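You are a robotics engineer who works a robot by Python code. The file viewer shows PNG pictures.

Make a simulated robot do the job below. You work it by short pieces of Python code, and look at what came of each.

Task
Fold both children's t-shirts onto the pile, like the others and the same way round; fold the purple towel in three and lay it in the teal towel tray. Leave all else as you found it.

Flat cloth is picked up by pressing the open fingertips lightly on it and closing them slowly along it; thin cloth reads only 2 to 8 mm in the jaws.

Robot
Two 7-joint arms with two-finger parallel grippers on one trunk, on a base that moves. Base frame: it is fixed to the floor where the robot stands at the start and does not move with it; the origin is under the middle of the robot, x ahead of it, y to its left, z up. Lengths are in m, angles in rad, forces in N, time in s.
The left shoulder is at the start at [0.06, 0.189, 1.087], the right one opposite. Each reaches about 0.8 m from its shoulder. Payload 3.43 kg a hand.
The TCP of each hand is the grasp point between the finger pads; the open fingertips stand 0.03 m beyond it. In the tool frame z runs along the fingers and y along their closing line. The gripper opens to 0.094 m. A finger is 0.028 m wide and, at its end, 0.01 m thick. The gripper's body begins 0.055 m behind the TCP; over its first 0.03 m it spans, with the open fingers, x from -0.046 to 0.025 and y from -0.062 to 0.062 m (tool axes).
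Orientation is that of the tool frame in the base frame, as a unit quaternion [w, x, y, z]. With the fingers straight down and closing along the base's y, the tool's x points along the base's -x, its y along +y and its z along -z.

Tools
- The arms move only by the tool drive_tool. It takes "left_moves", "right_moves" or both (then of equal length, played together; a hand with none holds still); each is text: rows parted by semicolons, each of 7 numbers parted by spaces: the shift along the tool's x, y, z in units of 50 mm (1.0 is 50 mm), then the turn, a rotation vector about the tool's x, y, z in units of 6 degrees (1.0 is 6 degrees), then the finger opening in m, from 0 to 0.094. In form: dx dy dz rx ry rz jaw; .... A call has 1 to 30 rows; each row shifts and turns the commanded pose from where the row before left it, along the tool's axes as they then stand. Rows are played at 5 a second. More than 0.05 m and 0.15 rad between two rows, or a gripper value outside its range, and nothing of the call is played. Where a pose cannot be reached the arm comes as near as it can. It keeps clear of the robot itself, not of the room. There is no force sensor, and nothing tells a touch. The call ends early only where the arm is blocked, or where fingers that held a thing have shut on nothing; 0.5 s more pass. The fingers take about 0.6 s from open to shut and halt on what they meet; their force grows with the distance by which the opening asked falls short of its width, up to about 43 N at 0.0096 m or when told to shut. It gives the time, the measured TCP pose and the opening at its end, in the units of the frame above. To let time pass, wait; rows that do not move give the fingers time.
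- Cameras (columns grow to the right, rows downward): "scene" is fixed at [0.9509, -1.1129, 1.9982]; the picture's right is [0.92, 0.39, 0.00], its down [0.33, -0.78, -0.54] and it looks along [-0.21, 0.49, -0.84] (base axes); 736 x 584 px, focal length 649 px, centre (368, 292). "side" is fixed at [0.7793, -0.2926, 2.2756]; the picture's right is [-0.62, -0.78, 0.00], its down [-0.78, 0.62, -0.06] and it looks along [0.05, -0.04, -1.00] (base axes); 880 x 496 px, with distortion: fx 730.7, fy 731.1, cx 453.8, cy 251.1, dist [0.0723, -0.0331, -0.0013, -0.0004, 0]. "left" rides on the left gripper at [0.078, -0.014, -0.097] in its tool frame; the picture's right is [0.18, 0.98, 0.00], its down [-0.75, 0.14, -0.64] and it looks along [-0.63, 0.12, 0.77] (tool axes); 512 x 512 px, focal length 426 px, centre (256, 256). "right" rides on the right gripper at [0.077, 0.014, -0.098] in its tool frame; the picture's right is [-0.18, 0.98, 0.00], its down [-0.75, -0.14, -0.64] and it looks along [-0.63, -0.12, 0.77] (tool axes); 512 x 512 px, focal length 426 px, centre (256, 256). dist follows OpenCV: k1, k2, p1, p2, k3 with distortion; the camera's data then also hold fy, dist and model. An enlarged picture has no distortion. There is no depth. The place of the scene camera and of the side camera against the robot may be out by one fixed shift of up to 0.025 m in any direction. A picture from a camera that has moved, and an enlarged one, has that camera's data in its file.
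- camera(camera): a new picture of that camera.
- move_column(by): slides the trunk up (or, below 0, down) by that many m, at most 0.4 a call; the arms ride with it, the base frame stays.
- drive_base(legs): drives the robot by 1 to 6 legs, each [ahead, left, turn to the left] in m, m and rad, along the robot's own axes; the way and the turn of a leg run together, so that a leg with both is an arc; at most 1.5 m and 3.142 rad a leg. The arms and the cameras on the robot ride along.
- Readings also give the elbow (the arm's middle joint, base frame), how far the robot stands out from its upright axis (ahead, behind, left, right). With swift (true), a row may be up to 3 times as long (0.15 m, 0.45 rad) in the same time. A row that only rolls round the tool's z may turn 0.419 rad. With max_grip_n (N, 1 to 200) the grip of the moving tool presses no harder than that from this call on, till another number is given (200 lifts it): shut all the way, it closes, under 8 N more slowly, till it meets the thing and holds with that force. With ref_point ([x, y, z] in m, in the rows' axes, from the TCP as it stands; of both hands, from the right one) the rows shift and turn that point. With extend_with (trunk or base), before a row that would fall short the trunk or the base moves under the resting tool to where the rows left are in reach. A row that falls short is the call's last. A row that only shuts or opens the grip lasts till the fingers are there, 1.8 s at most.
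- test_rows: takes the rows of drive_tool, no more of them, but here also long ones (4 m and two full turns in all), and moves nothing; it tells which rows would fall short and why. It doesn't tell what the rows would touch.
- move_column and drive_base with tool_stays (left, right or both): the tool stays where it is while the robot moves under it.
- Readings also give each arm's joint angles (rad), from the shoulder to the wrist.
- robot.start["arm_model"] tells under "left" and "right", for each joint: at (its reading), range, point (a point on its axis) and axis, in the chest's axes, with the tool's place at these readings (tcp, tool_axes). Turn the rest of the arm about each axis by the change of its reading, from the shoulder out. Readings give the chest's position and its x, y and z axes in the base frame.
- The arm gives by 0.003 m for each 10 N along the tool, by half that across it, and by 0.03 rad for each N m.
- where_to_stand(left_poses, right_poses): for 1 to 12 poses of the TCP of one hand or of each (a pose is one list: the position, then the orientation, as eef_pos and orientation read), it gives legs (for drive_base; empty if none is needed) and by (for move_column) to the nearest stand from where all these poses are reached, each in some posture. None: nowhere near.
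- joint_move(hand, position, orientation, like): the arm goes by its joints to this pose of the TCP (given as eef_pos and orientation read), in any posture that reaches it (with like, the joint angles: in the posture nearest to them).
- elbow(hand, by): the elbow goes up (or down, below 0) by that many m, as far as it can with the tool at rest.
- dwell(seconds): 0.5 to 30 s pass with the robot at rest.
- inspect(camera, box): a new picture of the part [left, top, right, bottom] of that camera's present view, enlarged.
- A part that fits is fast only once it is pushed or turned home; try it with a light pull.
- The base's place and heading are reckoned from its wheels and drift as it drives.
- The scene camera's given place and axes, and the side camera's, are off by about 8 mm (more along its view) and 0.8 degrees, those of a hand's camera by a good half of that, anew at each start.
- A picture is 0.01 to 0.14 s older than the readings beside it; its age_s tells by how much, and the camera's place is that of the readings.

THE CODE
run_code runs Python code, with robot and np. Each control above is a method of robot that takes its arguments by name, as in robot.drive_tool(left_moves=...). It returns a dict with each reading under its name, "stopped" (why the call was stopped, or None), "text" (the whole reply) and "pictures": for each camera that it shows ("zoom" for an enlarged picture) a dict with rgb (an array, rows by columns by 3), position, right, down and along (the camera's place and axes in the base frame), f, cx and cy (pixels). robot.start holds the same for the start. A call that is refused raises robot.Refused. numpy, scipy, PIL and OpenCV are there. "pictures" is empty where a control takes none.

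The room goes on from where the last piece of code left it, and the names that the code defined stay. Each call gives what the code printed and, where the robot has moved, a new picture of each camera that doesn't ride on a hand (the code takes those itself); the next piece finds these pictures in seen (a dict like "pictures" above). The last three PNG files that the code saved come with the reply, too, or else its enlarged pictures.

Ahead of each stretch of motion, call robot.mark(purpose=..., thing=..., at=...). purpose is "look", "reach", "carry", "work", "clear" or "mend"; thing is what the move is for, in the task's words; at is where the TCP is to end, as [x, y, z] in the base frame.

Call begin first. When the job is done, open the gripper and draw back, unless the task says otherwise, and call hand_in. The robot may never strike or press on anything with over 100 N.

Request:
begin()

```text
The code runs in /workdir/runs/start0.
time: 0.0
left_eef_pos: [0.4868, 0.1011, 1.0055]
left_orientation: [0.0, 0.0, 1.0, -0.001]
left_gripper_width: 0.0941
left_joint angles: [-0.201, 0.482, 0.124, 1.578, 0.002, 0.955, 0.199]
left_elbow: [0.249, 0.15, 1.339]
right_eef_pos: [0.3248, -0.2596, 0.9834]
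right_orientation: [0.003, 0.0, 1.0, -0.002]
right_gripper_width: 0.0941
right_joint angles: [0.258, 0.009, 0.298, 2.199, -0.003, 0.625, -0.257]
right_elbow: [0.14, -0.2099, 1.3869]
trunk travel left (down, up): [-0.659, 0.331]
robot x, y, heading: [0.0043, 0.0006, 0.003]
stands out: [0.53, 0.23, 0.26, 0.32]
chest position: [0.0014, -0.0004, 1.087]
chest axes: [[1.0, 0.0, -0.0014], [0.0, 1.0, 0.0004], [0.0014, -0.0004, 1.0]]
at 0 s; pictures: scene, side
```

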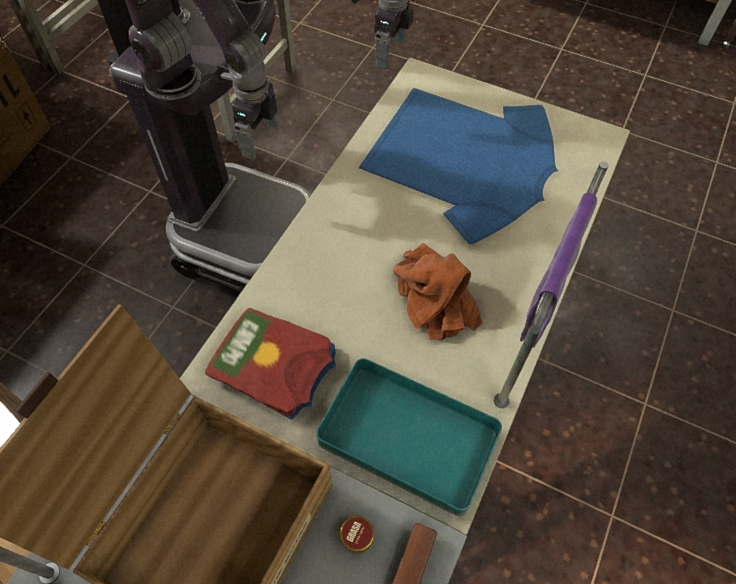

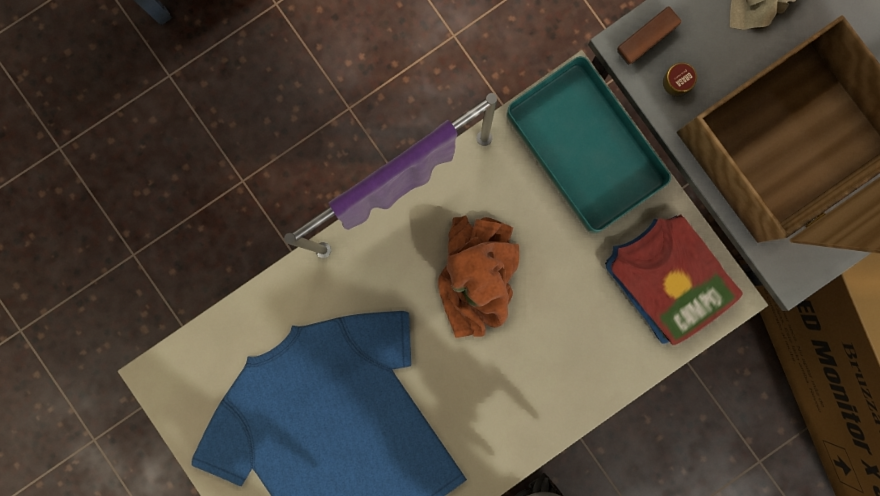

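```python
import numpy as np, cv2
from PIL import Image
print(robot.start.keys())
for k,v in robot.start.items():
    if k not in('pictures','text'): print(k,v)
for k,p in robot.start['pictures'].items():
    print(k,{a:(b if a!='rgb' else b.shape) for a,b in p.items()})
r1=robot.inspect(camera='side',box=[580,190,780,360])
r2=robot.inspect(camera='scene',box=[190,290,350,430])
r3=robot.inspect(camera='side',box=[400,190,560,350])
for i,r in enumerate([r1,r2,r3]):
    p=r['pictures']['zoom']; print({a:(b if a!='rgb' else b.shape) for a,b in p.items()})
    Image.fromarray(p['rgb']).save(f'z{i}.png')
```

```text
dict_keys(['stopped', 'text', 'time', 'left_eef_pos', 'left_orientation', 'left_gripper_width', 'left_joint angles', 'left_elbow', 'right_eef_pos', 'right_orientation', 'right_gripper_width', 'right_joint angles', 'right_elbow', 'trunk travel left (down, up)', 'robot x, y, heading', 'stands out', 'chest position', 'chest axes', 'pictures', 'arm_model'])
stopped None
time 0.0
left_eef_pos [0.4868, 0.1011, 1.0055]
left_orientation [0.0, 0.0, 1.0, -0.001]
left_gripper_width 0.0941
left_joint angles [-0.201, 0.482, 0.124, 1.578, 0.002, 0.955, 0.199]
left_elbow [0.249, 0.15, 1.339]
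right_eef_pos [0.3248, -0.2596, 0.9834]
right_orientation [0.003, 0.0, 1.0, -0.002]
right_gripper_width 0.0941
right_joint angles [0.258, 0.009, 0.298, 2.199, -0.003, 0.625, -0.257]
right_elbow [0.14, -0.2099, 1.3869]
trunk travel left (down, up) [-0.659, 0.331]
robot x, y, heading [0.0043, 0.0006, 0.003]
stands out [0.53, 0.23, 0.26, 0.32]
chest position [0.0014, -0.0004, 1.087]
chest axes [[1.0, 0.0, -0.0014], [0.0, 1.0, 0.0004], [0.0014, -0.0004, 1.0]]
arm_model {'left': {'at': [-0.20124, 0.48223, 0.12392, 1.5776, 0.00262, 0.95557, 0.19967], 'range': [[-2.25147, 2.25147], [-0.31416, 2.70526], [-0.45379, 1.65806], [0.03491, 2.56563], [-2.86234, 2.86234], [-2.00713, 0.95993], [-3.00197, 3.00197]], 'point': [[0.0587, 0.1892, -0.0996], [0.0585, 0.1893, 0.0004], [0.1305, 0.1746, 0.1412], [0.2469, 0.1509, 0.2521], [0.3358, 0.1327, 0.2308], [0.4834, 0.1026, 0.1252], [0.4836, 0.1024, 0.0552]], 'axis': [[-0.0014, 0.0004, 1.0], [0.1998, 0.9798, -0.0001], [0.1998, 0.9798, -0.0001], [0.1998, 0.9798, -0.0001], [-0.8023, 0.1637, 0.5741], [0.1984, 0.9801, -0.0022], [-0.0033, 0.0029, 1.0]], 'slides': [False, False, False, False, False, False, False], 'tcp': [0.484, 0.102, -0.0798], 'tool_axes': [[-1.0, 0.0, -0.0033], [0.0, 1.0, -0.0029], [0.0033, -0.0029, -1.0]]}, 'right': {'at': [0.25866, 0.00908, 0.29863, 2.19981, -0.00384, 0.62465, -0.25587], 'range': [[-2.25147, 2.25147], [-0.31416, 2.70526], [-0.45379, 1.65806], [0.03491, 2.56563], [-2.86234, 2.86234], [-2.00713, 0.95993], [-3.00197, 3.00197]], 'point': [[0.0587, -0.1884, -0.0994], [0.0585, -0.1884, 0.0006], [0.0597, -0.1887, 0.1593], [0.1379, -0.2094, 0.3002], [0.2146, -0.2297, 0.2512], [0.3201, -0.2576, 0.1031], [0.3208, -0.258, 0.0331]], 'axis': [[0.0014, -0.0004, -1.0], [0.2559, 0.9667, 0.0], [0.2559, 0.9667, 0.0], [0.2559,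 0.9667, 0.0], [0.5738, -0.1519, -0.8048], [0.2529, 0.9675, -0.0023], [0.0099, -0.005, -0.9999]], 'slides': [False, False, False, False, False, False, False], 'tcp': [0.3222, -0.2586, -0.1018], 'tool_axes': [[-1.0, -0.0002, -0.0099], [-0.0002, 1.0, -0.005], [0.0099, -0.005, -0.9999]]}}
scene {'position': array([ 0.9509, -1.1129,  1.9982]), 'right': array([0.9195, 0.3931, 0.    ]), 'down': array([ 0.3315, -0.7755, -0.5374]), 'along': array([-0.2112,  0.4941, -0.8434]), 'f': 649.4, 'cx': 368.0, 'cy': 292.0, 'age_s': 0.044, 'rgb': (584, 736, 3)}
right {'position': array([ 0.2461, -0.2445,  1.0803]), 'right': array([ 0.1838,  0.9829, -0.0015]), 'down': array([ 0.7495, -0.1392,  0.6472]), 'along': array([ 0.636 , -0.1201, -0.7623]), 'f': 425.8, 'cx': 256.0, 'cy': 256.0, 'age_s': 0.044, 'rgb': (512, 512, 3)}
left {'position': array([0.4084, 0.0873, 1.1017]), 'right': array([-1.842e-01,  9.829e-01, -8.000e-04]), 'down': array([0.7537, 0.1417, 0.6417]), 'along': array([ 0.6309,  0.1175, -0.767 ]), 'f': 425.8, 'cx': 256.0, 'cy': 256.0, 'age_s': 0.042, 'rgb': (512, 512, 3)}
side {'position': array([ 0.7793, -0.2926,  2.2756]), 'right': array([-0.625 , -0.7806,  0.    ]), 'down': array([-0.7791,  0.6238, -0.0619]), 'along': array([ 0.0483, -0.0387, -0.9981]), 'f': 730.7, 'cx': 453.8, 'cy': 251.1, 'fy': 731.1, 'dist': array([ 0.0723, -0.0331, -0.0013, -0.0004,  0.    ]), 'model': 'radial', 'age_s': 0.037, 'rgb': (496, 880, 3)}
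{'position': array([ 0.7793, -0.2926,  2.2756]), 'right': array([-0.625 , -0.7806,  0.    ]), 'down': array([-0.7791,  0.6238, -0.0619]), 'along': array([ 0.0483, -0.0387, -0.9981]), 'f': 2145.3, 'cx': -217.8, 'cy': 178.6, 'age_s': 0.037, 'rgb': (497, 880, 3)}
{'position': array([ 0.9509, -1.1129,  1.9982]), 'right': array([0.9195, 0.3931, 0.    ]), 'down': array([ 0.3315, -0.7755, -0.5374]), 'along': array([-0.2112,  0.4941, -0.8434]), 'f': 2708.8, 'cx': 776.8, 'cy': 8.3, 'age_s': 0.044, 'rgb': (584, 736, 3)}
{'position': array([ 0.7793, -0.2926,  2.2756]), 'right': array([-0.625 , -0.7806,  0.    ]), 'down': array([-0.7791,  0.6238, -0.0619]), 'along': array([ 0.0483, -0.0387, -0.9981]), 'f': 2274.1, 'cx': 358.6, 'cy': 189.8, 'age_s': 0.037, 'rgb': (497, 880, 3)}
at 0 s; pictures: z0.png, z1.png, z2.png
```

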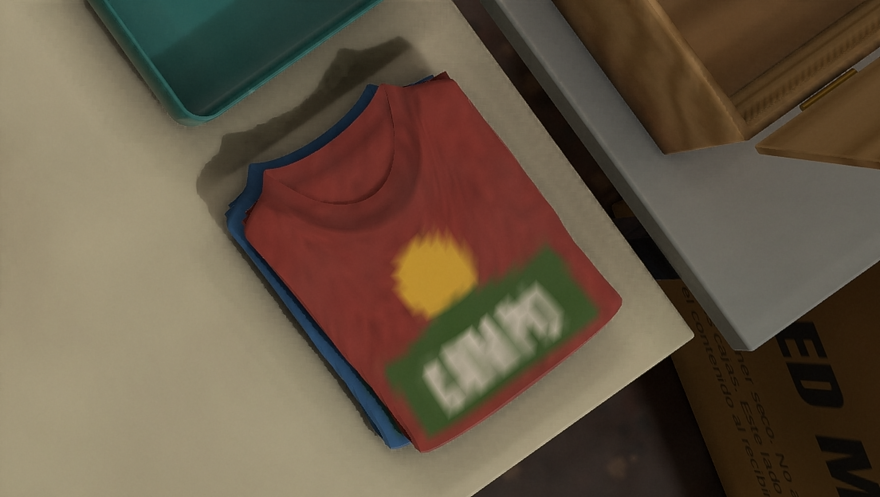

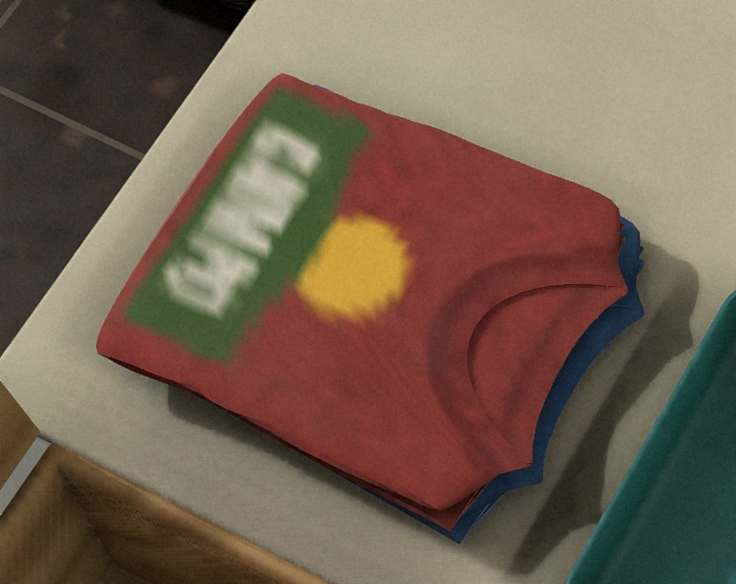

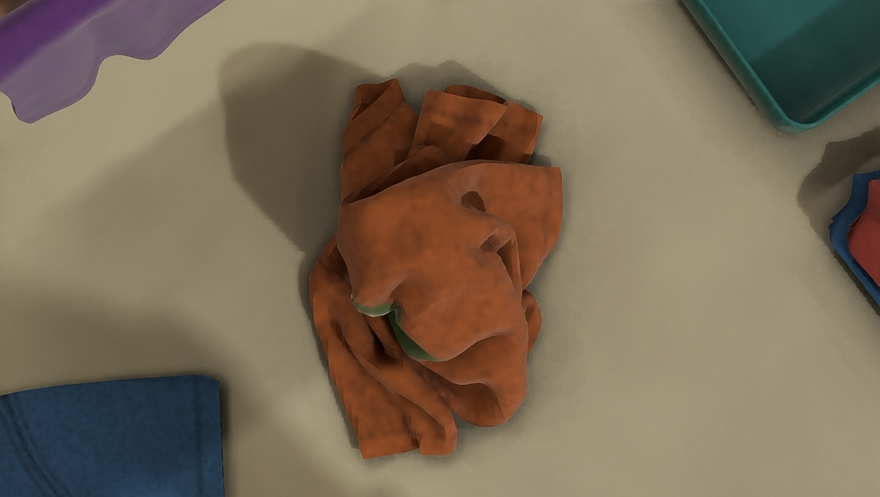

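```python
def zoom(cam,box,name):
    r=robot.inspect(camera=cam,box=box); p=r['pictures']['zoom']; Image.fromarray(p['rgb']).save(name); return p
za=zoom('scene',[340,70,580,260],'z0.png')
zb=zoom('scene',[440,140,680,420],'z1.png')
zc=zoom('side',[270,80,520,270],'z2.png')
```

```text
at 0 s; pictures: z0.png, z1.png, z2.png
```

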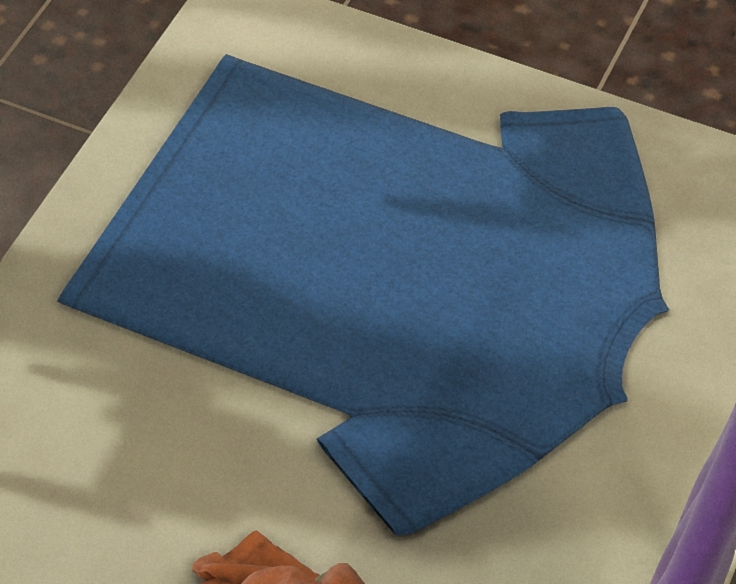

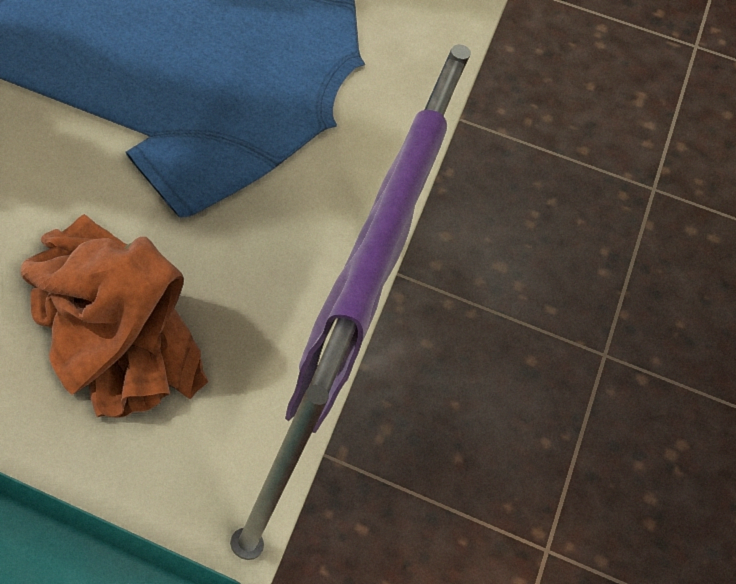

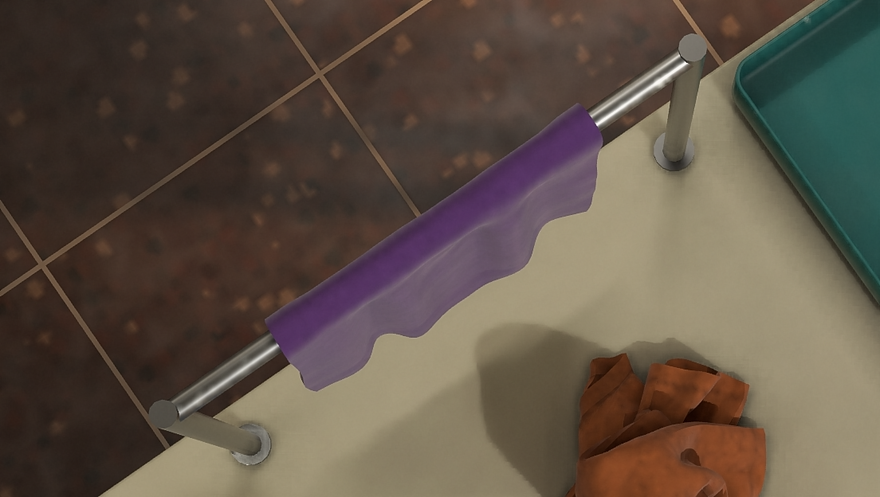

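```python
def cam(c,name=None):
    p=robot.camera(camera=c)['pictures'][c]
    if name: Image.fromarray(p['rgb']).save(name)
    return p
L0=cam('left','l.png'); R0=cam('right','r.png')
zd=zoom('side',[170,290,490,496],'z2.png')
```

```text
at 0 s; pictures: l.png, r.png, z2.png
```

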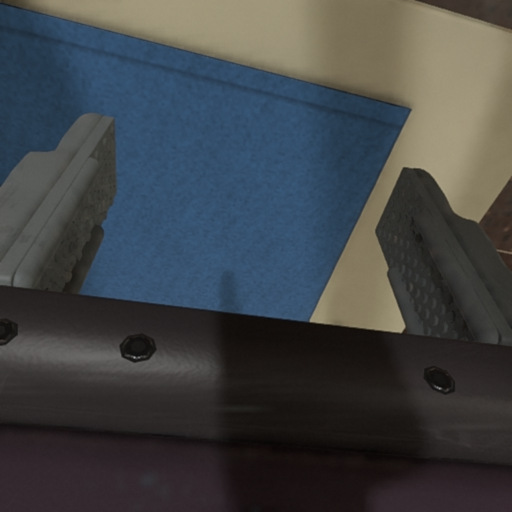

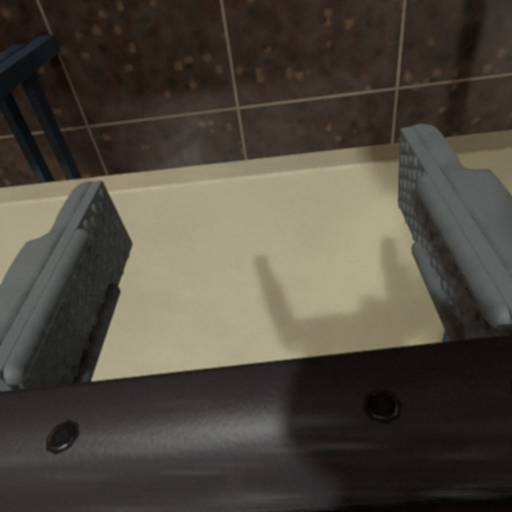

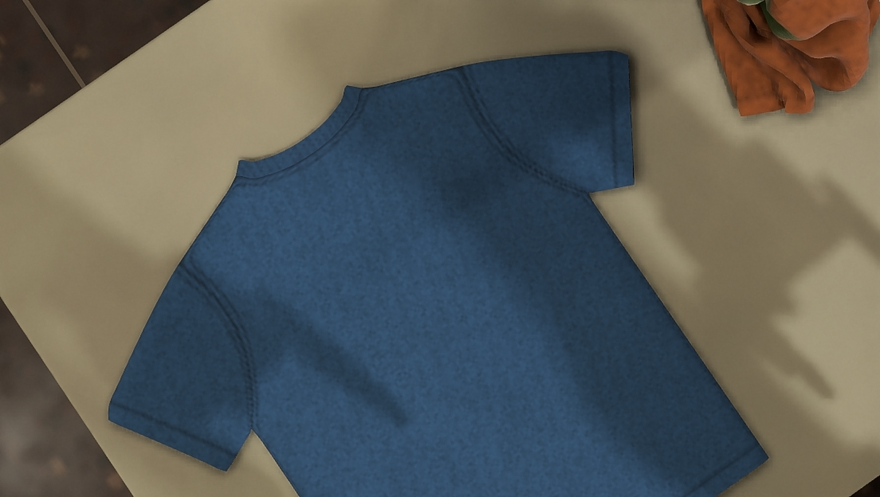

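```python
def ray(p,u,v):
    if 'dist' in p and p.get('dist') is not None:
        K=np.array([[p['f'],0,p['cx']],[0,p.get('fy',p['f']),p['cy']],[0,0,1]])
        x,y=cv2.undistortPoints(np.array([[[u,v]]],float),K,np.array(p['dist'],float))[0,0]
    else: x,y=(u-p['cx'])/p['f'],(v-p['cy'])/p['f']
    d=np.array(p['along'])+x*np.array(p['right'])+y*np.array(p['down'])
    return np.array(p['position'],float),d/np.linalg.norm(d)
def onz(p,u,v,z):
    o,d=ray(p,u,v); return o+d*(z-o[2])/d[2]
def tri(*obs):
    A=np.zeros((3,3));b=np.zeros(3);rs=[]
    for p,u,v in obs:
        o,d=ray(p,u,v);M=np.eye(3)-np.outer(d,d);A+=M;b+=M@o;rs.append((o,M))
    X=np.linalg.solve(A,b)
    return X,[float(np.linalg.norm(M@(X-o))) for o,M in rs]
def proj(p,X):
    X=np.asarray(X,float);d=X-np.array(p['position'])
    z=d@np.array(p['along']);x=d@np.array(p['right'])/z;y=d@np.array(p['down'])/z
    if p.get('dist') is not None:
        k1,k2,p1,p2,k3=p['dist'];r2=x*x+y*y;s=1+k1*r2+k2*r2*r2+k3*r2**3
        x,y=x*s+2*p1*x*y+p2*(r2+2*x*x),y*s+p1*(r2+2*y*y)+2*p2*x*y
    return np.stack([p['cx']+p['f']*x,p['cy']+p.get('fy',p['f'])*y],-1)
np.set_printoptions(precision=4,suppress=True,linewidth=160)
SC=robot.start['pictures']['scene'];SD=robot.start['pictures']['side']
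pts={'hemR':((za,58,300),(zd,768,458)),'slvR_low':((za,317,439),(zd,634,184)),'armpitR':((za,350,414),(zd,589,193)),
'neckR':((za,627,402),(zd,346,86)),'neckL':((za,668,310),(zd,240,160)),'slvL_low':((za,500,113),(zd,229,471)),'armpitL':((za,504,150),(zd,254,430)),
'slvL_top':((za,624,108),(zd,108,418)),'slvR_top':((za,402,535),(zd,628,53)),
'tableFL':((SC,629,130),(SD,118,372)),
'hemL':((za,226,54),(L0,411,109)),
'postL top':((zb,460,52),(zc,163,414)),'postR top':((zb,319,395),(zc,692,48)),'postR base':((zb,247,544),(zc,674,152)),
'towel topL':((zb,431,113),(zc,272,327)),'towel topR':((zb,345,317),(zc,589,113)),'towel lowR':((zb,287,419),(zc,589,210)),
'pile neckL':((r2['pictures']['zoom'],627,290),(r1['pictures']['zoom'],264,170)),
'pile neckR':((r2['pictures']['zoom'],531,466),(r1['pictures']['zoom'],378,86)),
'pile botL':((r2['pictures']['zoom'],281,74),(r1['pictures']['zoom'],423,451)),
'pile botR':((r2['pictures']['zoom'],98,350),(r1['pictures']['zoom'],622,302)),
'pile topR':((r2['pictures']['zoom'],452,528),(r1['pictures']['zoom'],446,72)),
'tray NL':((SC,361,359),(SD,594,231)),'tray FL':((SC,501,423),(SD,508,111)),'tray FR':((SC,463,512),(SD,583,56)),'tray NR':((SC,318,436),(SD,670,179)),
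}
for k,o in pts.items():
    X,e=tri(*o);print(k,X,np.round(e,4))
```

```text
hemR [ 0.4859 -0.0876  0.8064] [0.0021 0.0021]
slvR_low [ 0.7267 -0.1399  0.8042] [0.0019 0.0019]
armpitR [ 0.7431 -0.1068  0.8051] [0.0008 0.0008]
neckR [ 0.9377 -0.0033  0.7974] [0.0009 0.0009]
neckL [0.9436 0.1015 0.8007] [0.0004 0.0004]
slvL_low [0.7516 0.2592 0.8102] [0.002 0.002]
armpitL [0.7656 0.2269 0.8007] [0.003 0.003]
slvL_top [0.8474 0.3119 0.8063] [0.0028 0.0028]
slvR_top [ 0.8149 -0.2027  0.8048] [0.003 0.003]
tableFL [1.0787 0.318  0.7977] [0.0003 0.0003]
hemL [0.5051 0.22   0.8145] [0.0109 0.0109]
postL top [ 1.0205 -0.1436  1.0902] [0.0012 0.0012]
postR top [ 0.9959 -0.5425  1.0923] [0.0026 0.0026]
postR base [ 0.9925 -0.5421  0.8   ] [0.0014 0.0014]
towel topL [ 1.0159 -0.2305  1.0962] [0.0026 0.0026]
towel topR [ 0.9996 -0.4666  1.0953] [0.0012 0.0012]
towel lowR [ 0.986  -0.4516  0.8905] [0.0025 0.0025]
pile neckL [ 0.6531 -0.6052  0.8316] [0.0026 0.0026]
pile neckR [ 0.6487 -0.7029  0.8266] [0.0029 0.0029]
pile botL [ 0.4437 -0.5668  0.8375] [0.0037 0.0037]
pile botR [ 0.4369 -0.7341  0.8366] [0.0042 0.0042]
pile topR [ 0.628  -0.7446  0.8268] [0.0037 0.0037]
tray NL [ 0.7092 -0.5869  0.844 ] [0.0017 0.0017]
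tray FL [ 1.0015 -0.6055  0.8419] [0.0029 0.0029]
tray FR [ 0.9905 -0.7886  0.8469] [0.0004 0.0004]
tray NR [ 0.698  -0.7651  0.8485] [0.0039 0.0039]
at 0 s; pictures: none, as the robot has not moved
```

```python
import time
def ortho(p,z,x0=0.35,x1=1.15,y0=-0.9,y1=0.45,res=0.00125,grid=0.1,name=None,marks=()):
    # up = +x, left = +y
    xs=np.arange(x1,x0,-res);ys=np.arange(y1,y0,-res)
    X,Y=np.meshgrid(xs,ys,indexing='ij');P=np.stack([X,Y,np.full_like(X,z)],-1)
    uv=proj(p,P).astype(np.float32)
    im=cv2.remap(p['rgb'],uv[...,0],uv[...,1],cv2.INTER_CUBIC)
    im=np.clip(im.astype(float)*1.35,0,255).astype(np.uint8)
    if grid:
        ov=im.copy()
        for gx in np.arange(np.ceil(x0/grid)*grid,x1,grid):
            r=int(round((x1-gx)/res));cv2.line(ov,(0,r),(im.shape[1],r),(255,255,255),1)
        for gy in np.arange(np.ceil(y0/grid)*grid,y1,grid):
            c=int(round((y1-gy)/res));cv2.line(ov,(c,0),(c,im.shape[0]),(255,255,255),1)
        im=cv2.addWeighted(im,0.72,ov,0.28,0)
        for gx in np.arange(np.ceil(x0/grid)*grid,x1,grid):
            r=int(round((x1-gx)/res));cv2.putText(im,f'{gx:.2f}',(2,r-2),0,0.4,(0,255,255),1)
        for gy in np.arange(np.ceil(y0/grid)*grid,y1,grid):
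            c=int(round((y1-gy)/res));cv2.putText(im,f'{gy:.2f}',(c+2,12),0,0.4,(0,255,255),1)
    for m in marks:
        cv2.drawMarker(im,(int(round((y1-m[1])/res)),int(round((x1-m[0])/res))),(255,0,255),cv2.MARKER_CROSS,10,1)
    if name: Image.fromarray(im).save(name)
    return im
ortho(SD,0.80,name='o.png')
ze=zoom('scene',[90,0,350,310],'z1.png')
zf=zoom('scene',[215,85,295,165],'z2.png')
for s in(-1,1):
    print(proj(zf,[0.3248,-0.2596+s*0.052,0.9534]))
```

```text
[315.9926 611.3982]
[479.5141 381.3136]
at 0 s; pictures: o.png, z1.png, z2.png
```

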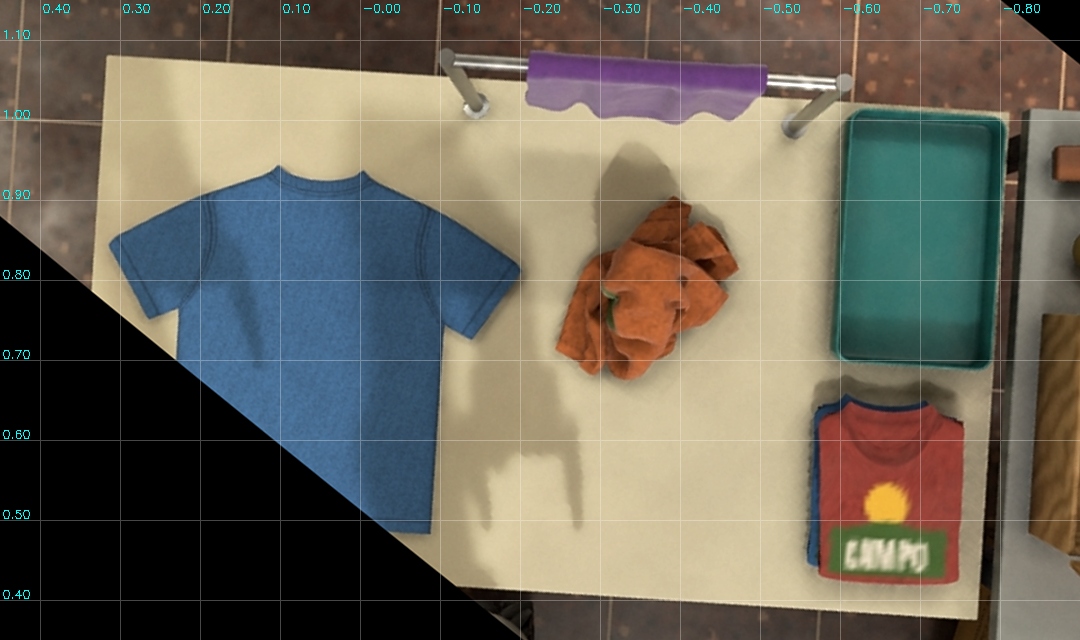

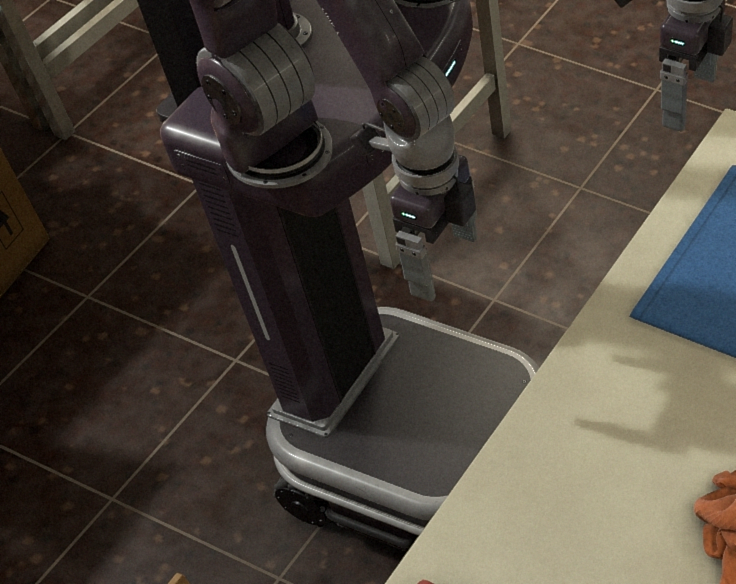

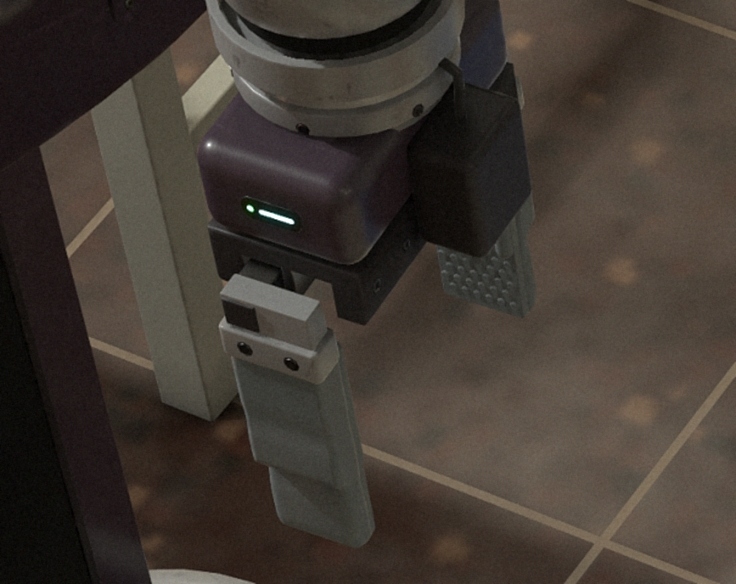

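```python
def bright(p,name,g=0.55):
    Image.fromarray((255*(p['rgb']/255.)**g).astype(np.uint8)).save(name)
bright(R0,'r.png'); bright(L0,'l.png')
zg=zoom('scene',[330,0,470,110],'z2.png');bright(zg,'z2.png',0.7)
for uv in [(50,42),(0,62),(75,175),(42,178),(30,75),(5,100)]:
    print(uv,onz(R0,*uv,0.0),onz(R0,*uv,0.04))
print('edge',onz(R0,100,190,0.8),onz(R0,500,145,0.8),onz(R0,100,176,0.77),onz(R0,500,130,0.77))
print('table corner',onz(SC,410,58,0.8),onz(SD,767,305,0.8))
for z in(0.2,0.25,0.3,0.35):
    print(z,[onz(ze,*uv,z)[:2] for uv in[(327,432),(395,335),(270,420),(385,310),(530,365),(440,505)]])
for s in(-1,1):print(proj(zg,[0.4868,0.1011+s*0.052,0.9755]))
print('L hem',[onz(L0,411,109,z) for z in(0.78,0.8,0.82)])
```

```text
(50, 42) [ 0.4155 -0.767   0.    ] [ 0.4092 -0.7477  0.04  ]
(0, 62) [ 0.4343 -0.9069  0.    ] [ 0.4273 -0.8823  0.04  ]
(75, 175) [ 0.7532 -0.869   0.    ] [ 0.7344 -0.8458  0.04  ]
(42, 178) [ 0.7449 -0.967   0.    ] [ 0.7264 -0.9402  0.04  ]
(30, 75) [ 0.4752 -0.8517  0.    ] [ 0.4667 -0.8292  0.04  ]
(5, 100) [ 0.5199 -0.9461  0.    ] [ 0.5097 -0.9201  0.04  ]
edge [ 0.3932 -0.3936  0.8   ] [ 0.4103 -0.1003  0.8   ] [ 0.3964 -0.404   0.77  ] [ 0.415  -0.0871  0.77  ]
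table corner [0.4508 0.3604 0.8   ] [ 0.3768 -0.7692  0.8   ]
0.2 [array([-0.1477, -0.0538]), array([-0.1506,  0.2066]), array([-0.2605, -0.0712]), array([-0.2018,  0.257 ]), array([0.127 , 0.2413]), array([ 0.1237, -0.1168])]
0.25 [array([-0.1172, -0.0832]), array([-0.12  ,  0.1699]), array([-0.2268, -0.1001]), array([-0.1698,  0.219 ]), array([0.15  , 0.2036]), array([ 0.1467, -0.1445])]
0.3 [array([-0.0866, -0.1127]), array([-0.0894,  0.1332]), array([-0.1931, -0.1291]), array([-0.1377,  0.1809]), array([0.1729, 0.166 ]), array([ 0.1697, -0.1722])]
0.35 [array([-0.0561, -0.1421]), array([-0.0587,  0.0965]), array([-0.1595, -0.1581]), array([-0.1057,  0.1428]), array([0.1958, 0.1283]), array([ 0.1927, -0.1999])]
[266.6259 410.9311]
[352.4534 273.7621]
L hem [array([0.5072, 0.226 , 0.78  ]), array([0.501 , 0.2174, 0.8   ]), array([0.4949, 0.2088, 0.82  ])]
at 0 s; pictures: r.png, l.png, z2.png
```

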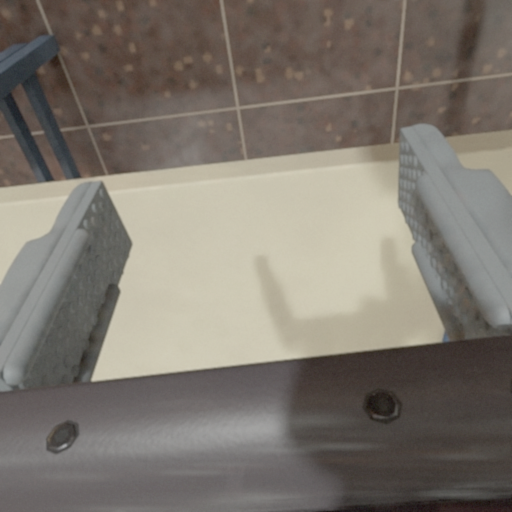

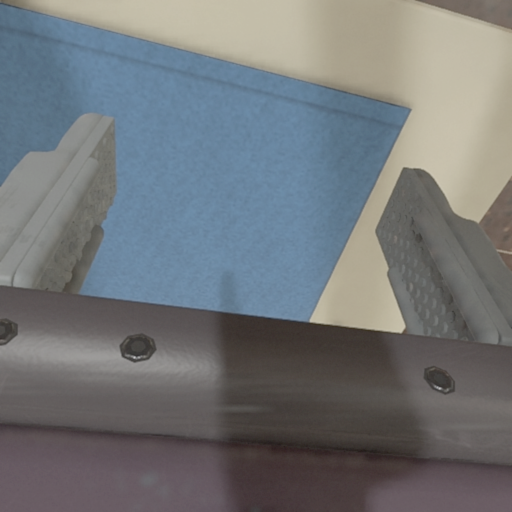

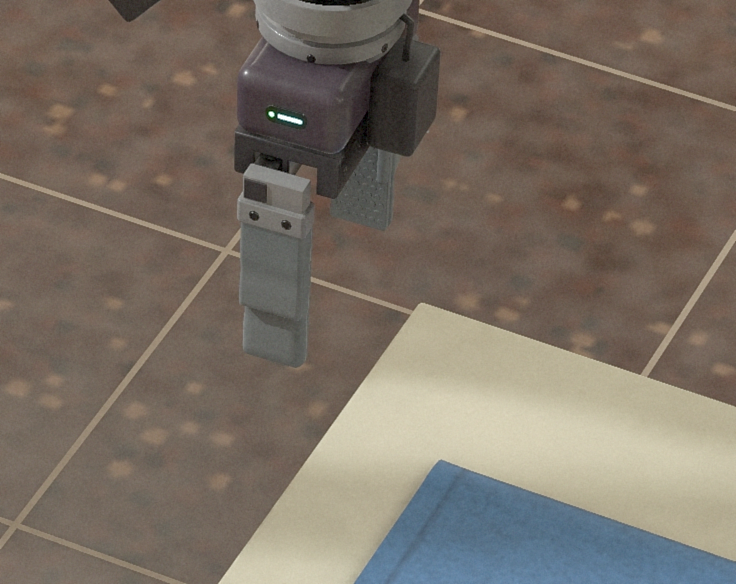

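```python
from scipy.spatial.transform import Rotation as Rot, Slerp
from scipy.optimize import least_squares
def q2R(q): return Rot.from_quat([q[1],q[2],q[3],q[0]]).as_matrix()
def R2q(R):
    x,y,z,w=Rot.from_matrix(R).as_quat(); return [float(w),float(x),float(y),float(z)]
def which(p):
    for k,s in(('scene',SC),('side',SD)):
        if np.linalg.norm(np.array(p['position'])-s['position'])<1e-3: return k
    return p.get('hand')
L0['hand']='left';R0['hand']='right'
CAL={k:np.zeros(6) for k in('scene','side','left','right')}
def fix(p,cal=None):
    cal=cal or CAL
    if p.get('fixed'): return p
    c=cal[which(p)];B=np.stack([p['right'],p['down'],p['along']],1)
    U,_,Vt=np.linalg.svd(B);B=U@Vt
    B2=B@Rot.from_rotvec(c[3:]).as_matrix()
    q=dict(p);q['position']=np.array(p['position'])+B@c[:3];q['right'],q['down'],q['along']=B2.T;q['fixed']=True
    return q
# shared points: name -> list of (pic,u,v), optional height above table
PT={k:[list(o),None] for k,o in pts.items()}
for k in['hemR','armpitR','armpitL','neckR','neckL','hemL']: PT[k][1]=0.003
for k in['slvR_low','slvL_low','slvL_top','slvR_top']: PT[k][1]=0.004
PT['tableFL'][1]=0.0;PT['postR base'][1]=0.004
del PT['towel lowR'],PT['towel topL'],PT['towel topR']
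KNOWN=[]
def known(p,u,v,pos,q,off,sig=0.003): KNOWN.append((p,u,v,np.array(pos)+q2R(q)@np.array(off),sig))
s=robot.start
known(zf,325,533,s['right_eef_pos'],s['right_orientation'],[0,-0.057,0.03])
known(zf,486,303,s['right_eef_pos'],s['right_orientation'],[0,0.047,0.03])
known(zg,274,361,s['left_eef_pos'],s['left_orientation'],[0,-0.057,0.03])
known(zg,362,224,s['left_eef_pos'],s['left_orientation'],[0,0.047,0.03])
# lines on table top: name -> obs
LINES={'front':[(R0,130,188),(R0,380,160),(L0,440,9),(L0,500,27),(zg,421,303),(zg,222,580),(r1['pictures']['zoom'],693,336),(r1['pictures']['zoom'],475,495),(r2['pictures']['zoom'],257,0),(r2['pictures']['zoom'],2,355)],
       'left':[(L0,511,178),(L0,480,222),(zg,421,303),(zg,730,404),(SC,629,130),(SD,118,372),(SD,198,494)]}
ZT_PRIOR=[0.8,0.03]
def BA(verbose=True):
    global CAL,ZT,PX
    names=list(PT);ln=list(LINES)
    X0=[tri(*PT[k][0])[0] for k in names]
    x0=np.concatenate([np.zeros(24),np.zeros(3),[0.8],np.ravel(X0),[0.0,0.42,np.pi/2,0.35]])
    def res(x,lab=None):
        cal={k:x[6*i:6*i+6] for i,k in enumerate(('scene','side','left','right'))}
        sh=x[24:27];zt=x[27];r=[]
        for k,p in(('scene',SC),('side',SD)):
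            B=np.stack([p['right'],p['down'],p['along']],1)
            r+=list((cal[k][:3]-B.T@sh)/np.array([0.005,0.005,0.01]))+list(cal[k][3:]/0.009)
        for k in('left','right'): r+=list(cal[k][:3]/0.003)+list(cal[k][3:]/0.005)
        r+=list(sh/0.012)+[(zt-ZT_PRIOR[0])/ZT_PRIOR[1]]
        cache={}
        def F(p):
            if id(p) not in cache: cache[id(p)]=fix(p,cal)
            return cache[id(p)]
        def pr(p,u,v,X,sig,nm):
            P=F(p);d=np.linalg.norm(X-P['position']);e=(proj(P,X)-[u,v])*d/p['f']
            if lab is not None: lab.append((nm,which(p),np.round(e*1000,1)))
            return list(e/sig)
        for i,k in enumerate(names):
            X=x[28+3*i:31+3*i]
            for p,u,v in PT[k][0]: r+=pr(p,u,v,X,0.002 if p['f']>1000 or 'hand' in p else 0.003,k)
            if PT[k][1] is not None: r.append((X[2]-zt-PT[k][1])/0.002)
        for p,u,v,X,sig in KNOWN: r+=pr(p,u,v,X,sig,'known')
        for j,k in enumerate(ln):
            a,c=x[28+3*len(names)+2*j:][:2]
            for p,u,v in LINES[k]:
                X=onz(F(p),u,v,zt);e=X[0]*np.cos(a)+X[1]*np.sin(a)-c;r.append(e/0.002)
                if lab is not None: lab.append((k,which(p),round(e*1000,1)))
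        return np.array(r)
    s=least_squares(res,x0,loss='soft_l1',f_scale=2,x_scale=0.01);x=s.x
    CAL={k:x[6*i:6*i+6] for i,k in enumerate(('scene','side','left','right'))};ZT=x[27]
    PX={k:x[28+3*i:31+3*i] for i,k in enumerate(names)}
    cov=np.linalg.inv(s.jac.T@s.jac)
    print('cost',s.cost,'ZT',ZT,'+-',np.sqrt(cov[27,27]),'shift',x[24:27],'lines',x[-4:]);print(CAL)
    if verbose:
        lab=[];res(x,lab);print([l for l in lab if np.abs(l[2]).max()>2.0])
        for k in PX:print(k,PX[k])
BA()
```

```text
cost 9.293606050097083 ZT 0.7781421093741042 +- 0.0037014352754532382 shift [ 0.0019 -0.0097 -0.0076] lines [-0.058   0.4295  1.51    0.372 ]
{'scene': array([-0.0037,  0.0126, -0.0035, -0.0088,  0.0004, -0.0057]), 'side': array([ 0.0056, -0.0082,  0.0175,  0.004 , -0.0004, -0.0047]), 'left': array([ 0.0011,  0.0015,  0.0004, -0.0015,  0.0009,  0.001 ]), 'right': array([ 0.    ,  0.0004,  0.0001, -0.0004,  0.0001, -0.    ])}
[('slvL_low', 'scene', array([-0.4,  2.1]))]
hemR [ 0.4894 -0.1018  0.7816]
slvR_low [ 0.7321 -0.1536  0.7823]
armpitR [ 0.7483 -0.1197  0.7816]
neckR [ 0.9433 -0.0174  0.7805]
neckL [0.9489 0.0888 0.781 ]
slvL_low [0.7551 0.2495 0.7832]
armpitL [0.7697 0.2131 0.7808]
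slvL_top [0.8514 0.301  0.7827]
slvR_top [ 0.821  -0.2158  0.7825]
tableFL [1.0835 0.3065 0.7781]
hemL [0.508  0.2276 0.7819]
postL top [ 1.0256 -0.1557  1.0747]
postR top [ 1.0031 -0.5549  1.0754]
postR base [ 1.0011 -0.5563  0.7816]
pile neckL [ 0.6597 -0.6213  0.8096]
pile neckR [ 0.6556 -0.7197  0.8041]
pile botL [ 0.4488 -0.584   0.8152]
pile botR [ 0.4425 -0.7524  0.8141]
pile topR [ 0.6349 -0.7619  0.8042]
tray NL [ 0.716  -0.6025  0.8224]
tray FL [ 1.0106 -0.6194  0.8206]
tray FR [ 1.0005 -0.804   0.8243]
tray NR [ 0.7053 -0.782   0.8261]
at 0 s; pictures: none, as the robot has not moved
```

```python
AM=robot.start['arm_model']
def rodr(a,t):
    K=np.array([[0,-a[2],a[1]],[a[2],0,-a[0]],[-a[1],a[0],0]]);return np.eye(3)+np.sin(t)*K+(1-np.cos(t))*K@K
_M={h:dict(at=np.array(AM[h]['at']),P=np.array(AM[h]['point']),A=np.array([np.array(a)/np.linalg.norm(a) for a in AM[h]['axis']]),tcp=np.array(AM[h]['tcp']),R=np.array(AM[h]['tool_axes']).T,rng=np.array(AM[h]['range'])) for h in('left','right')}
def fk(h,q):
    m=_M[h];R=np.eye(3);t=np.zeros(3);P=[];A=[]
    for i in range(7):
        P.append(R@m['P'][i]+t);A.append(R@m['A'][i])
        Ri=rodr(m['A'][i],q[i]-m['at'][i]);t=t+R@(m['P'][i]-Ri@m['P'][i]);R=R@Ri
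    return R@m['tcp']+t,R@m['R'],np.array(P),np.array(A)
def Rz(a): return rodr(np.array([0,0,1.]),a)
def ik(h,p,R,stand,q0=None,it=80):
    # stand=(x,y,heading,chest z)
    B=Rz(stand[2]);o=np.array([stand[0],stand[1],stand[3]]);p=B.T@(np.array(p)-o);R=B.T@R
    m=_M[h];q=np.array(m['at'] if q0 is None else q0,float);lo,hi=m['rng'].T;lo=lo+0.03;hi=hi-0.03
    for _ in range(it):
        x,Rx,P,A=fk(h,q);e=np.concatenate([p-x,0.2*Rot.from_matrix(R@Rx.T).as_rotvec()])
        if np.linalg.norm(e)<3e-4:break
        J=np.concatenate([np.cross(A,x-P).T,0.2*A.T]);w=np.ones(7)
        for k in range(3):
            Jw=J*w;dq=w*(Jw.T@np.linalg.solve(Jw@Jw.T+4e-4*np.eye(6),e))
            bad=((q<=lo+1e-6)&(dq<0))|((q>=hi-1e-6)&(dq>0))
            if not bad.any():break
            w[bad]=0
        q=np.clip(q+dq*min(1,0.4/max(1e-9,np.abs(dq).max())),lo,hi)
    x,Rx,P,A=fk(h,q)
    pts=np.vstack([P,x+Rx@[0,0,-0.06],x+Rx@[0,0,0.03],x+Rx@[0.07,0,-0.10]])
    return q,np.linalg.norm(e),(B@pts.T).T+o
def segd(a,b,c,d):
    t=np.linspace(0,1,7)[:,None];p=a+(b-a)*t;v=d-c;s=np.clip((p-c)@v/max(v@v,1e-9),0,1)[:,None]
    return np.linalg.norm(p-(c+s*v),axis=1).min()
CAPS=[(1,2,.065),(2,3,.06),(3,5,.05),(5,7,.055),(7,8,.025),(9,9,.03)]
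def armgap(PL,PR): return min(segd(PL[a],PL[b],PR[c],PR[d])-r-s for a,b,r in CAPS for c,d,s in CAPS)
R_DOWN=np.diag([-1.,1,-1])
def ori(yaw=0,lean=0,lean_dir=0):
    # yaw: turn about vertical (deg); fingers lean by 'lean' deg toward horizontal direction lean_dir (deg)
    d=np.radians(lean_dir);ax=np.array([np.sin(d),-np.cos(d),0])
    return rodr(ax,np.radians(lean))@Rz(np.radians(yaw))@R_DOWN
print(ori(0,30,0)[:,2],ori(0,30,90)[:,2])
# shirt frame
C0=np.array([0.4987,0.0629,0]);nk=(PX['neckL']+PX['neckR'])/2
ang=np.arctan2(nk[1]-C0[1],nk[0]-C0[0]);print('angle',np.degrees(ang))
U=np.array([np.cos(ang),np.sin(ang),0]);V=np.array([-np.sin(ang),np.cos(ang),0])
def toS(X):return np.array([(X-C0)@U,(X-C0)@V])
def S(u,v,h=0):return C0+u*U+v*V+np.array([0,0,ZT+h])
for k in list(PX)[:11]:print(k,toS(PX[k]))
def flap(side):
    out=[]
    for t in np.linspace(0,np.pi,5):
        out.append((S(0.345,side*(0.088+0.14*np.cos(t)),0.03+0.13*np.sin(t)),S(0.025,side*(0.088+0.065*np.cos(t)),0.03+0.06*np.sin(t)),t/np.pi))
    return out
def evalstand(st,side,far):
    near='left' if far=='right' else 'right';qa=qb=None;worst=0;g=9
    for a,b,f in flap(side):
        ld=np.degrees(ang)+side*90
        qa,ea,Pa=ik(far,a,ori(np.degrees(ang),25*f,ld),st,qa);qb,eb,Pb=ik(near,b,ori(np.degrees(ang),25*f,ld),st,qb)
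        worst=max(worst,ea,eb);g=min(g,armgap(Pa,Pb))
        if worst>0.004:break
    return worst,g
t0=time.time();out=[]
for side in(1,-1):
  for far in('left','right'):
    for hd in([-45,-30,-15,0] if far=='left' else [0,15,30,45]):
      for x in(0.2,0.28,0.35):
        for y in(-0.3,-0.2,-0.1,0,0.1,0.2,0.3):
            w,g=evalstand((x,y,np.radians(hd),1.17),side,far)
            if w<0.002 and g>0.0: out.append((side,far,hd,x,y,round(g,3)))
print(time.time()-t0)
for o in out:print(o)
```

```text
[ 0.5    0.    -0.866] [ 0.     0.5   -0.866]
angle -3.478006007006183
hemR [ 0.0007 -0.165 ]
slvR_low [ 0.2461 -0.202 ]
armpitR [ 0.2602 -0.1671]
neckR [ 0.4487 -0.0532]
neckL [0.4478 0.0532]
slvL_low [0.2446 0.2018]
armpitL [0.2614 0.1663]
slvL_top [0.3376 0.2591]
slvR_top [ 0.3386 -0.2586]
tableFL [0.569  0.2786]
hemL [-0.0007  0.165 ]
12.543383836746216
(1, 'right', 45, 0.28, 0, np.float64(0.007))
at 0 s; pictures: none, as the robot has not moved
```

```python
def leanR(R,lean,d):
    d=np.radians(d);return rodr(np.array([np.sin(d),-np.cos(d),0]),np.radians(lean))@R
A0=np.degrees(ang)
def evalstand(st,side,far,lf,ln=0):
    near='left' if far=='right' else 'right';qa=qb=None;worst=0;g=9;wb=0
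    for a,b,f in flap(side):
        ld=A0+side*90
        qa,ea,Pa=ik(far,a,leanR(ori(A0,lf,A0),25*f,ld),st,qa,40);qb,eb,Pb=ik(near,b,leanR(ori(A0,ln,A0),25*f,ld),st,qb,40)
        worst=max(worst,ea);wb=max(wb,eb);g=min(g,armgap(Pa,Pb))
        if max(worst,wb)>0.01:break
    return worst,wb,g
t0=time.time();out=[]
for side in(1,-1):
  for far in('left','right'):
    for hd in([-60,-45,-30,-15,0] if far=='left' else [0,15,30,45,60]):
      for x in(0.2,0.27,0.34):
        for y in(-0.3,-0.2,-0.1,0,0.1,0.2,0.3,0.4):
          for lf in(15,30):
            w,wb,g=evalstand((x,y,np.radians(hd),1.17),side,far,lf)
            if max(w,wb)<0.003 and g>-0.01: out.append((side,far,hd,x,y,lf,round(float(g),3)));break
print(time.time()-t0)
for o in out:print(o)
```

```text
23.531200885772705
(1, 'left', -60, 0.2, 0.3, 30, 0.029)
(1, 'left', -60, 0.27, 0.3, 30, 0.025)
(1, 'left', -60, 0.34, 0.3, 15, 0.025)
(1, 'left', -45, 0.2, 0.2, 30, 0.014)
(1, 'left', -45, 0.27, 0.2, 15, -0.004)
(1, 'left', -45, 0.34, 0.3, 15, 0.058)
(1, 'left', -30, 0.2, 0.1, 15, 0.001)
(1, 'left', -30, 0.27, 0.2, 30, 0.029)
(1, 'left', -30, 0.34, 0.2, 15, 0.02)
(1, 'left', -15, 0.2, 0, 15, 0.0)
(1, 'left', -15, 0.2, 0.1, 30, -0.007)
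(1, 'left', -15, 0.27, 0.1, 30, 0.007)
(1, 'left', 0, 0.27, -0.1, 30, -0.006)
(1, 'left', 0, 0.27, 0, 15, -0.009)
(1, 'left', 0, 0.27, 0.1, 30, -0.007)
(1, 'right', 15, 0.2, 0.1, 30, -0.009)
(1, 'right', 15, 0.27, 0.1, 15, 0.005)
(1, 'right', 30, 0.2, 0.1, 15, 0.011)
(1, 'right', 30, 0.27, 0, 15, 0.054)
(1, 'right', 30, 0.34, 0, 15, -0.0)
(1, 'right', 45, 0.2, 0, 15, 0.022)
(1, 'right', 45, 0.27, 0, 15, 0.008)
(1, 'right', 45, 0.34, -0.1, 15, 0.1)
(1, 'right', 60, 0.2, -0.1, 30, 0.035)
(1, 'right', 60, 0.27, -0.1, 15, 0.036)
(1, 'right', 60, 0.34, -0.1, 15, 0.05)
(-1, 'left', -60, 0.2, 0.2, 15, 0.022)
(-1, 'left', -60, 0.27, 0.2, 15, 0.018)
(-1, 'left', -60, 0.34, 0.2, 15, 0.033)
(-1, 'left', -45, 0.2, 0.1, 15, 0.009)
(-1, 'left', -45, 0.27, 0.1, 15, -0.007)
(-1, 'left', -45, 0.27, 0.2, 30, 0.048)
(-1, 'left', -45, 0.34, 0.2, 15, 0.024)
(-1, 'left', -30, 0.2, 0, 15, 0.001)
(-1, 'left', -30, 0.2, 0.1, 30, 0.006)
(-1, 'left', -30, 0.27, 0.1, 15, 0.012)
(-1, 'right', 0, 0.27, 0, 30, 0.014)
(-1, 'right', 0, 0.27, 0.1, 15, 0.002)
(-1, 'right', 0, 0.27, 0.2, 30, -0.009)
(-1, 'right', 15, 0.2, 0, 30, 0.003)
(-1, 'right', 15, 0.27, 0, 30, 0.019)
(-1, 'right', 15, 0.34, -0.1, 30, 0.003)
(-1, 'right', 15, 0.34, 0, 15, -0.005)
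(-1, 'right', 30, 0.2, 0, 30, 0.011)
(-1, 'right', 30, 0.27, -0.1, 15, 0.043)
(-1, 'right', 30, 0.34, -0.1, 15, 0.031)
(-1, 'right', 45, 0.2, -0.1, 30, 0.024)
(-1, 'right', 45, 0.27, -0.2, 30, 0.061)
(-1, 'right', 45, 0.27, -0.1, 15, 0.011)
(-1, 'right', 45, 0.34, -0.2, 15, 0.065)
(-1, 'right', 45, 0.34, -0.1, 15, -0.0)
(-1, 'right', 60, 0.2, -0.2, 30, 0.043)
(-1, 'right', 60, 0.27, -0.2, 15, 0.042)
(-1, 'right', 60, 0.34, -0.3, 30, 0.081)
(-1, 'right', 60, 0.34, -0.2, 15, 0.044)
at 0 s; pictures: none, as the robot has not moved
```

```python
ST=dict(robot.start)
CMD={h:(np.array(ST[h+'_eef_pos']),q2R(ST[h+'_orientation']),0.094) for h in('left','right')}
def rows_from(start,poses):
    p,R=start[0],start[1];out=[]
    for p2,R2,j in poses:
        d=np.round(R.T@(np.array(p2)-p)/0.05,4);r=np.round(Rot.from_matrix(R.T@R2).as_rotvec()/np.radians(6),4)
        out.append(' '.join(f'{v:.4f}' for v in(*d,*r))+f' {j:.4f}')
        p=p+R@d*0.05;R=R@Rot.from_rotvec(r*np.radians(6)).as_matrix()
    return '; '.join(out)
def curstand():
    b=ST['robot x, y, heading'];return (b[0],b[1],b[2],ST['chest position'][2])
def emu(poses,st):
    c=curstand();B=Rz(c[2]-st[2]);o=np.array([st[0],st[1],st[3]]);oc=np.array([c[0],c[1],c[3]])
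    return [(B@(np.array(p)-o)+oc,B@R,j) for p,R,j in poses]
def test(L=None,R=None,st=None):
    kw={}
    for h,P in(('left',L),('right',R)):
        if P is not None: kw[h+'_moves']=rows_from(CMD[h],emu(P,st) if st else P)
    return robot.test_rows(**kw)
def foldposes(side,uf,un,v0f,v1f,v0n,v1n,lf,n=5,l1=25):
    F=[];N=[]
    ld=A0+np.sign(v0f-v1f)*90
    for t in np.linspace(0,np.pi,n):
        f=t/np.pi
        F.append((S(uf,(v0f+v1f)/2+(v0f-v1f)/2*np.cos(t),0.03+0.45*abs(v0f-v1f)*np.sin(t)),leanR(ori(A0,lf,A0),l1*f,ld),0.0))
        N.append((S(un,(v0n+v1n)/2+(v0n-v1n)/2*np.cos(t),0.03+0.45*abs(v0n-v1n)*np.sin(t)),leanR(ori(A0),l1*f,ld),0.0))
    return F,N
F,N=foldposes(1,0.34,0.025,0.235,-0.06,0.15,0.026,15)
up=lambda P:[(P[0][0]+[0,0,0.08],P[0][1],0.06)]+P
t0=time.time();r=test(up(N),up(F),(0.27,0,np.radians(30),1.17));print(time.time()-t0);print(r['text']);print([k for k in r])
F,N=foldposes(1,0.40,0.025,0.075,-0.25,0.075,-0.25,15)
r=test(up(N),up(F),(0.27,0,np.radians(30),1.17));print(r['text'])
```

```text
0.11736607551574707
every row is in reach
['stopped', 'text', 'every row is in reach', 'pictures']
left hand would fall short: row 4, 5, 6 (row 4: the arm would meet the robot's body; short by 0.116 m and 0.105 rad; no clear posture reaches the last pose from here; it does with the base -0.141 m ahead and -0.141 to the left; with extend_with the robot looks for a place from which the rows are in reach)
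at 0 s; pictures: scene, side
```

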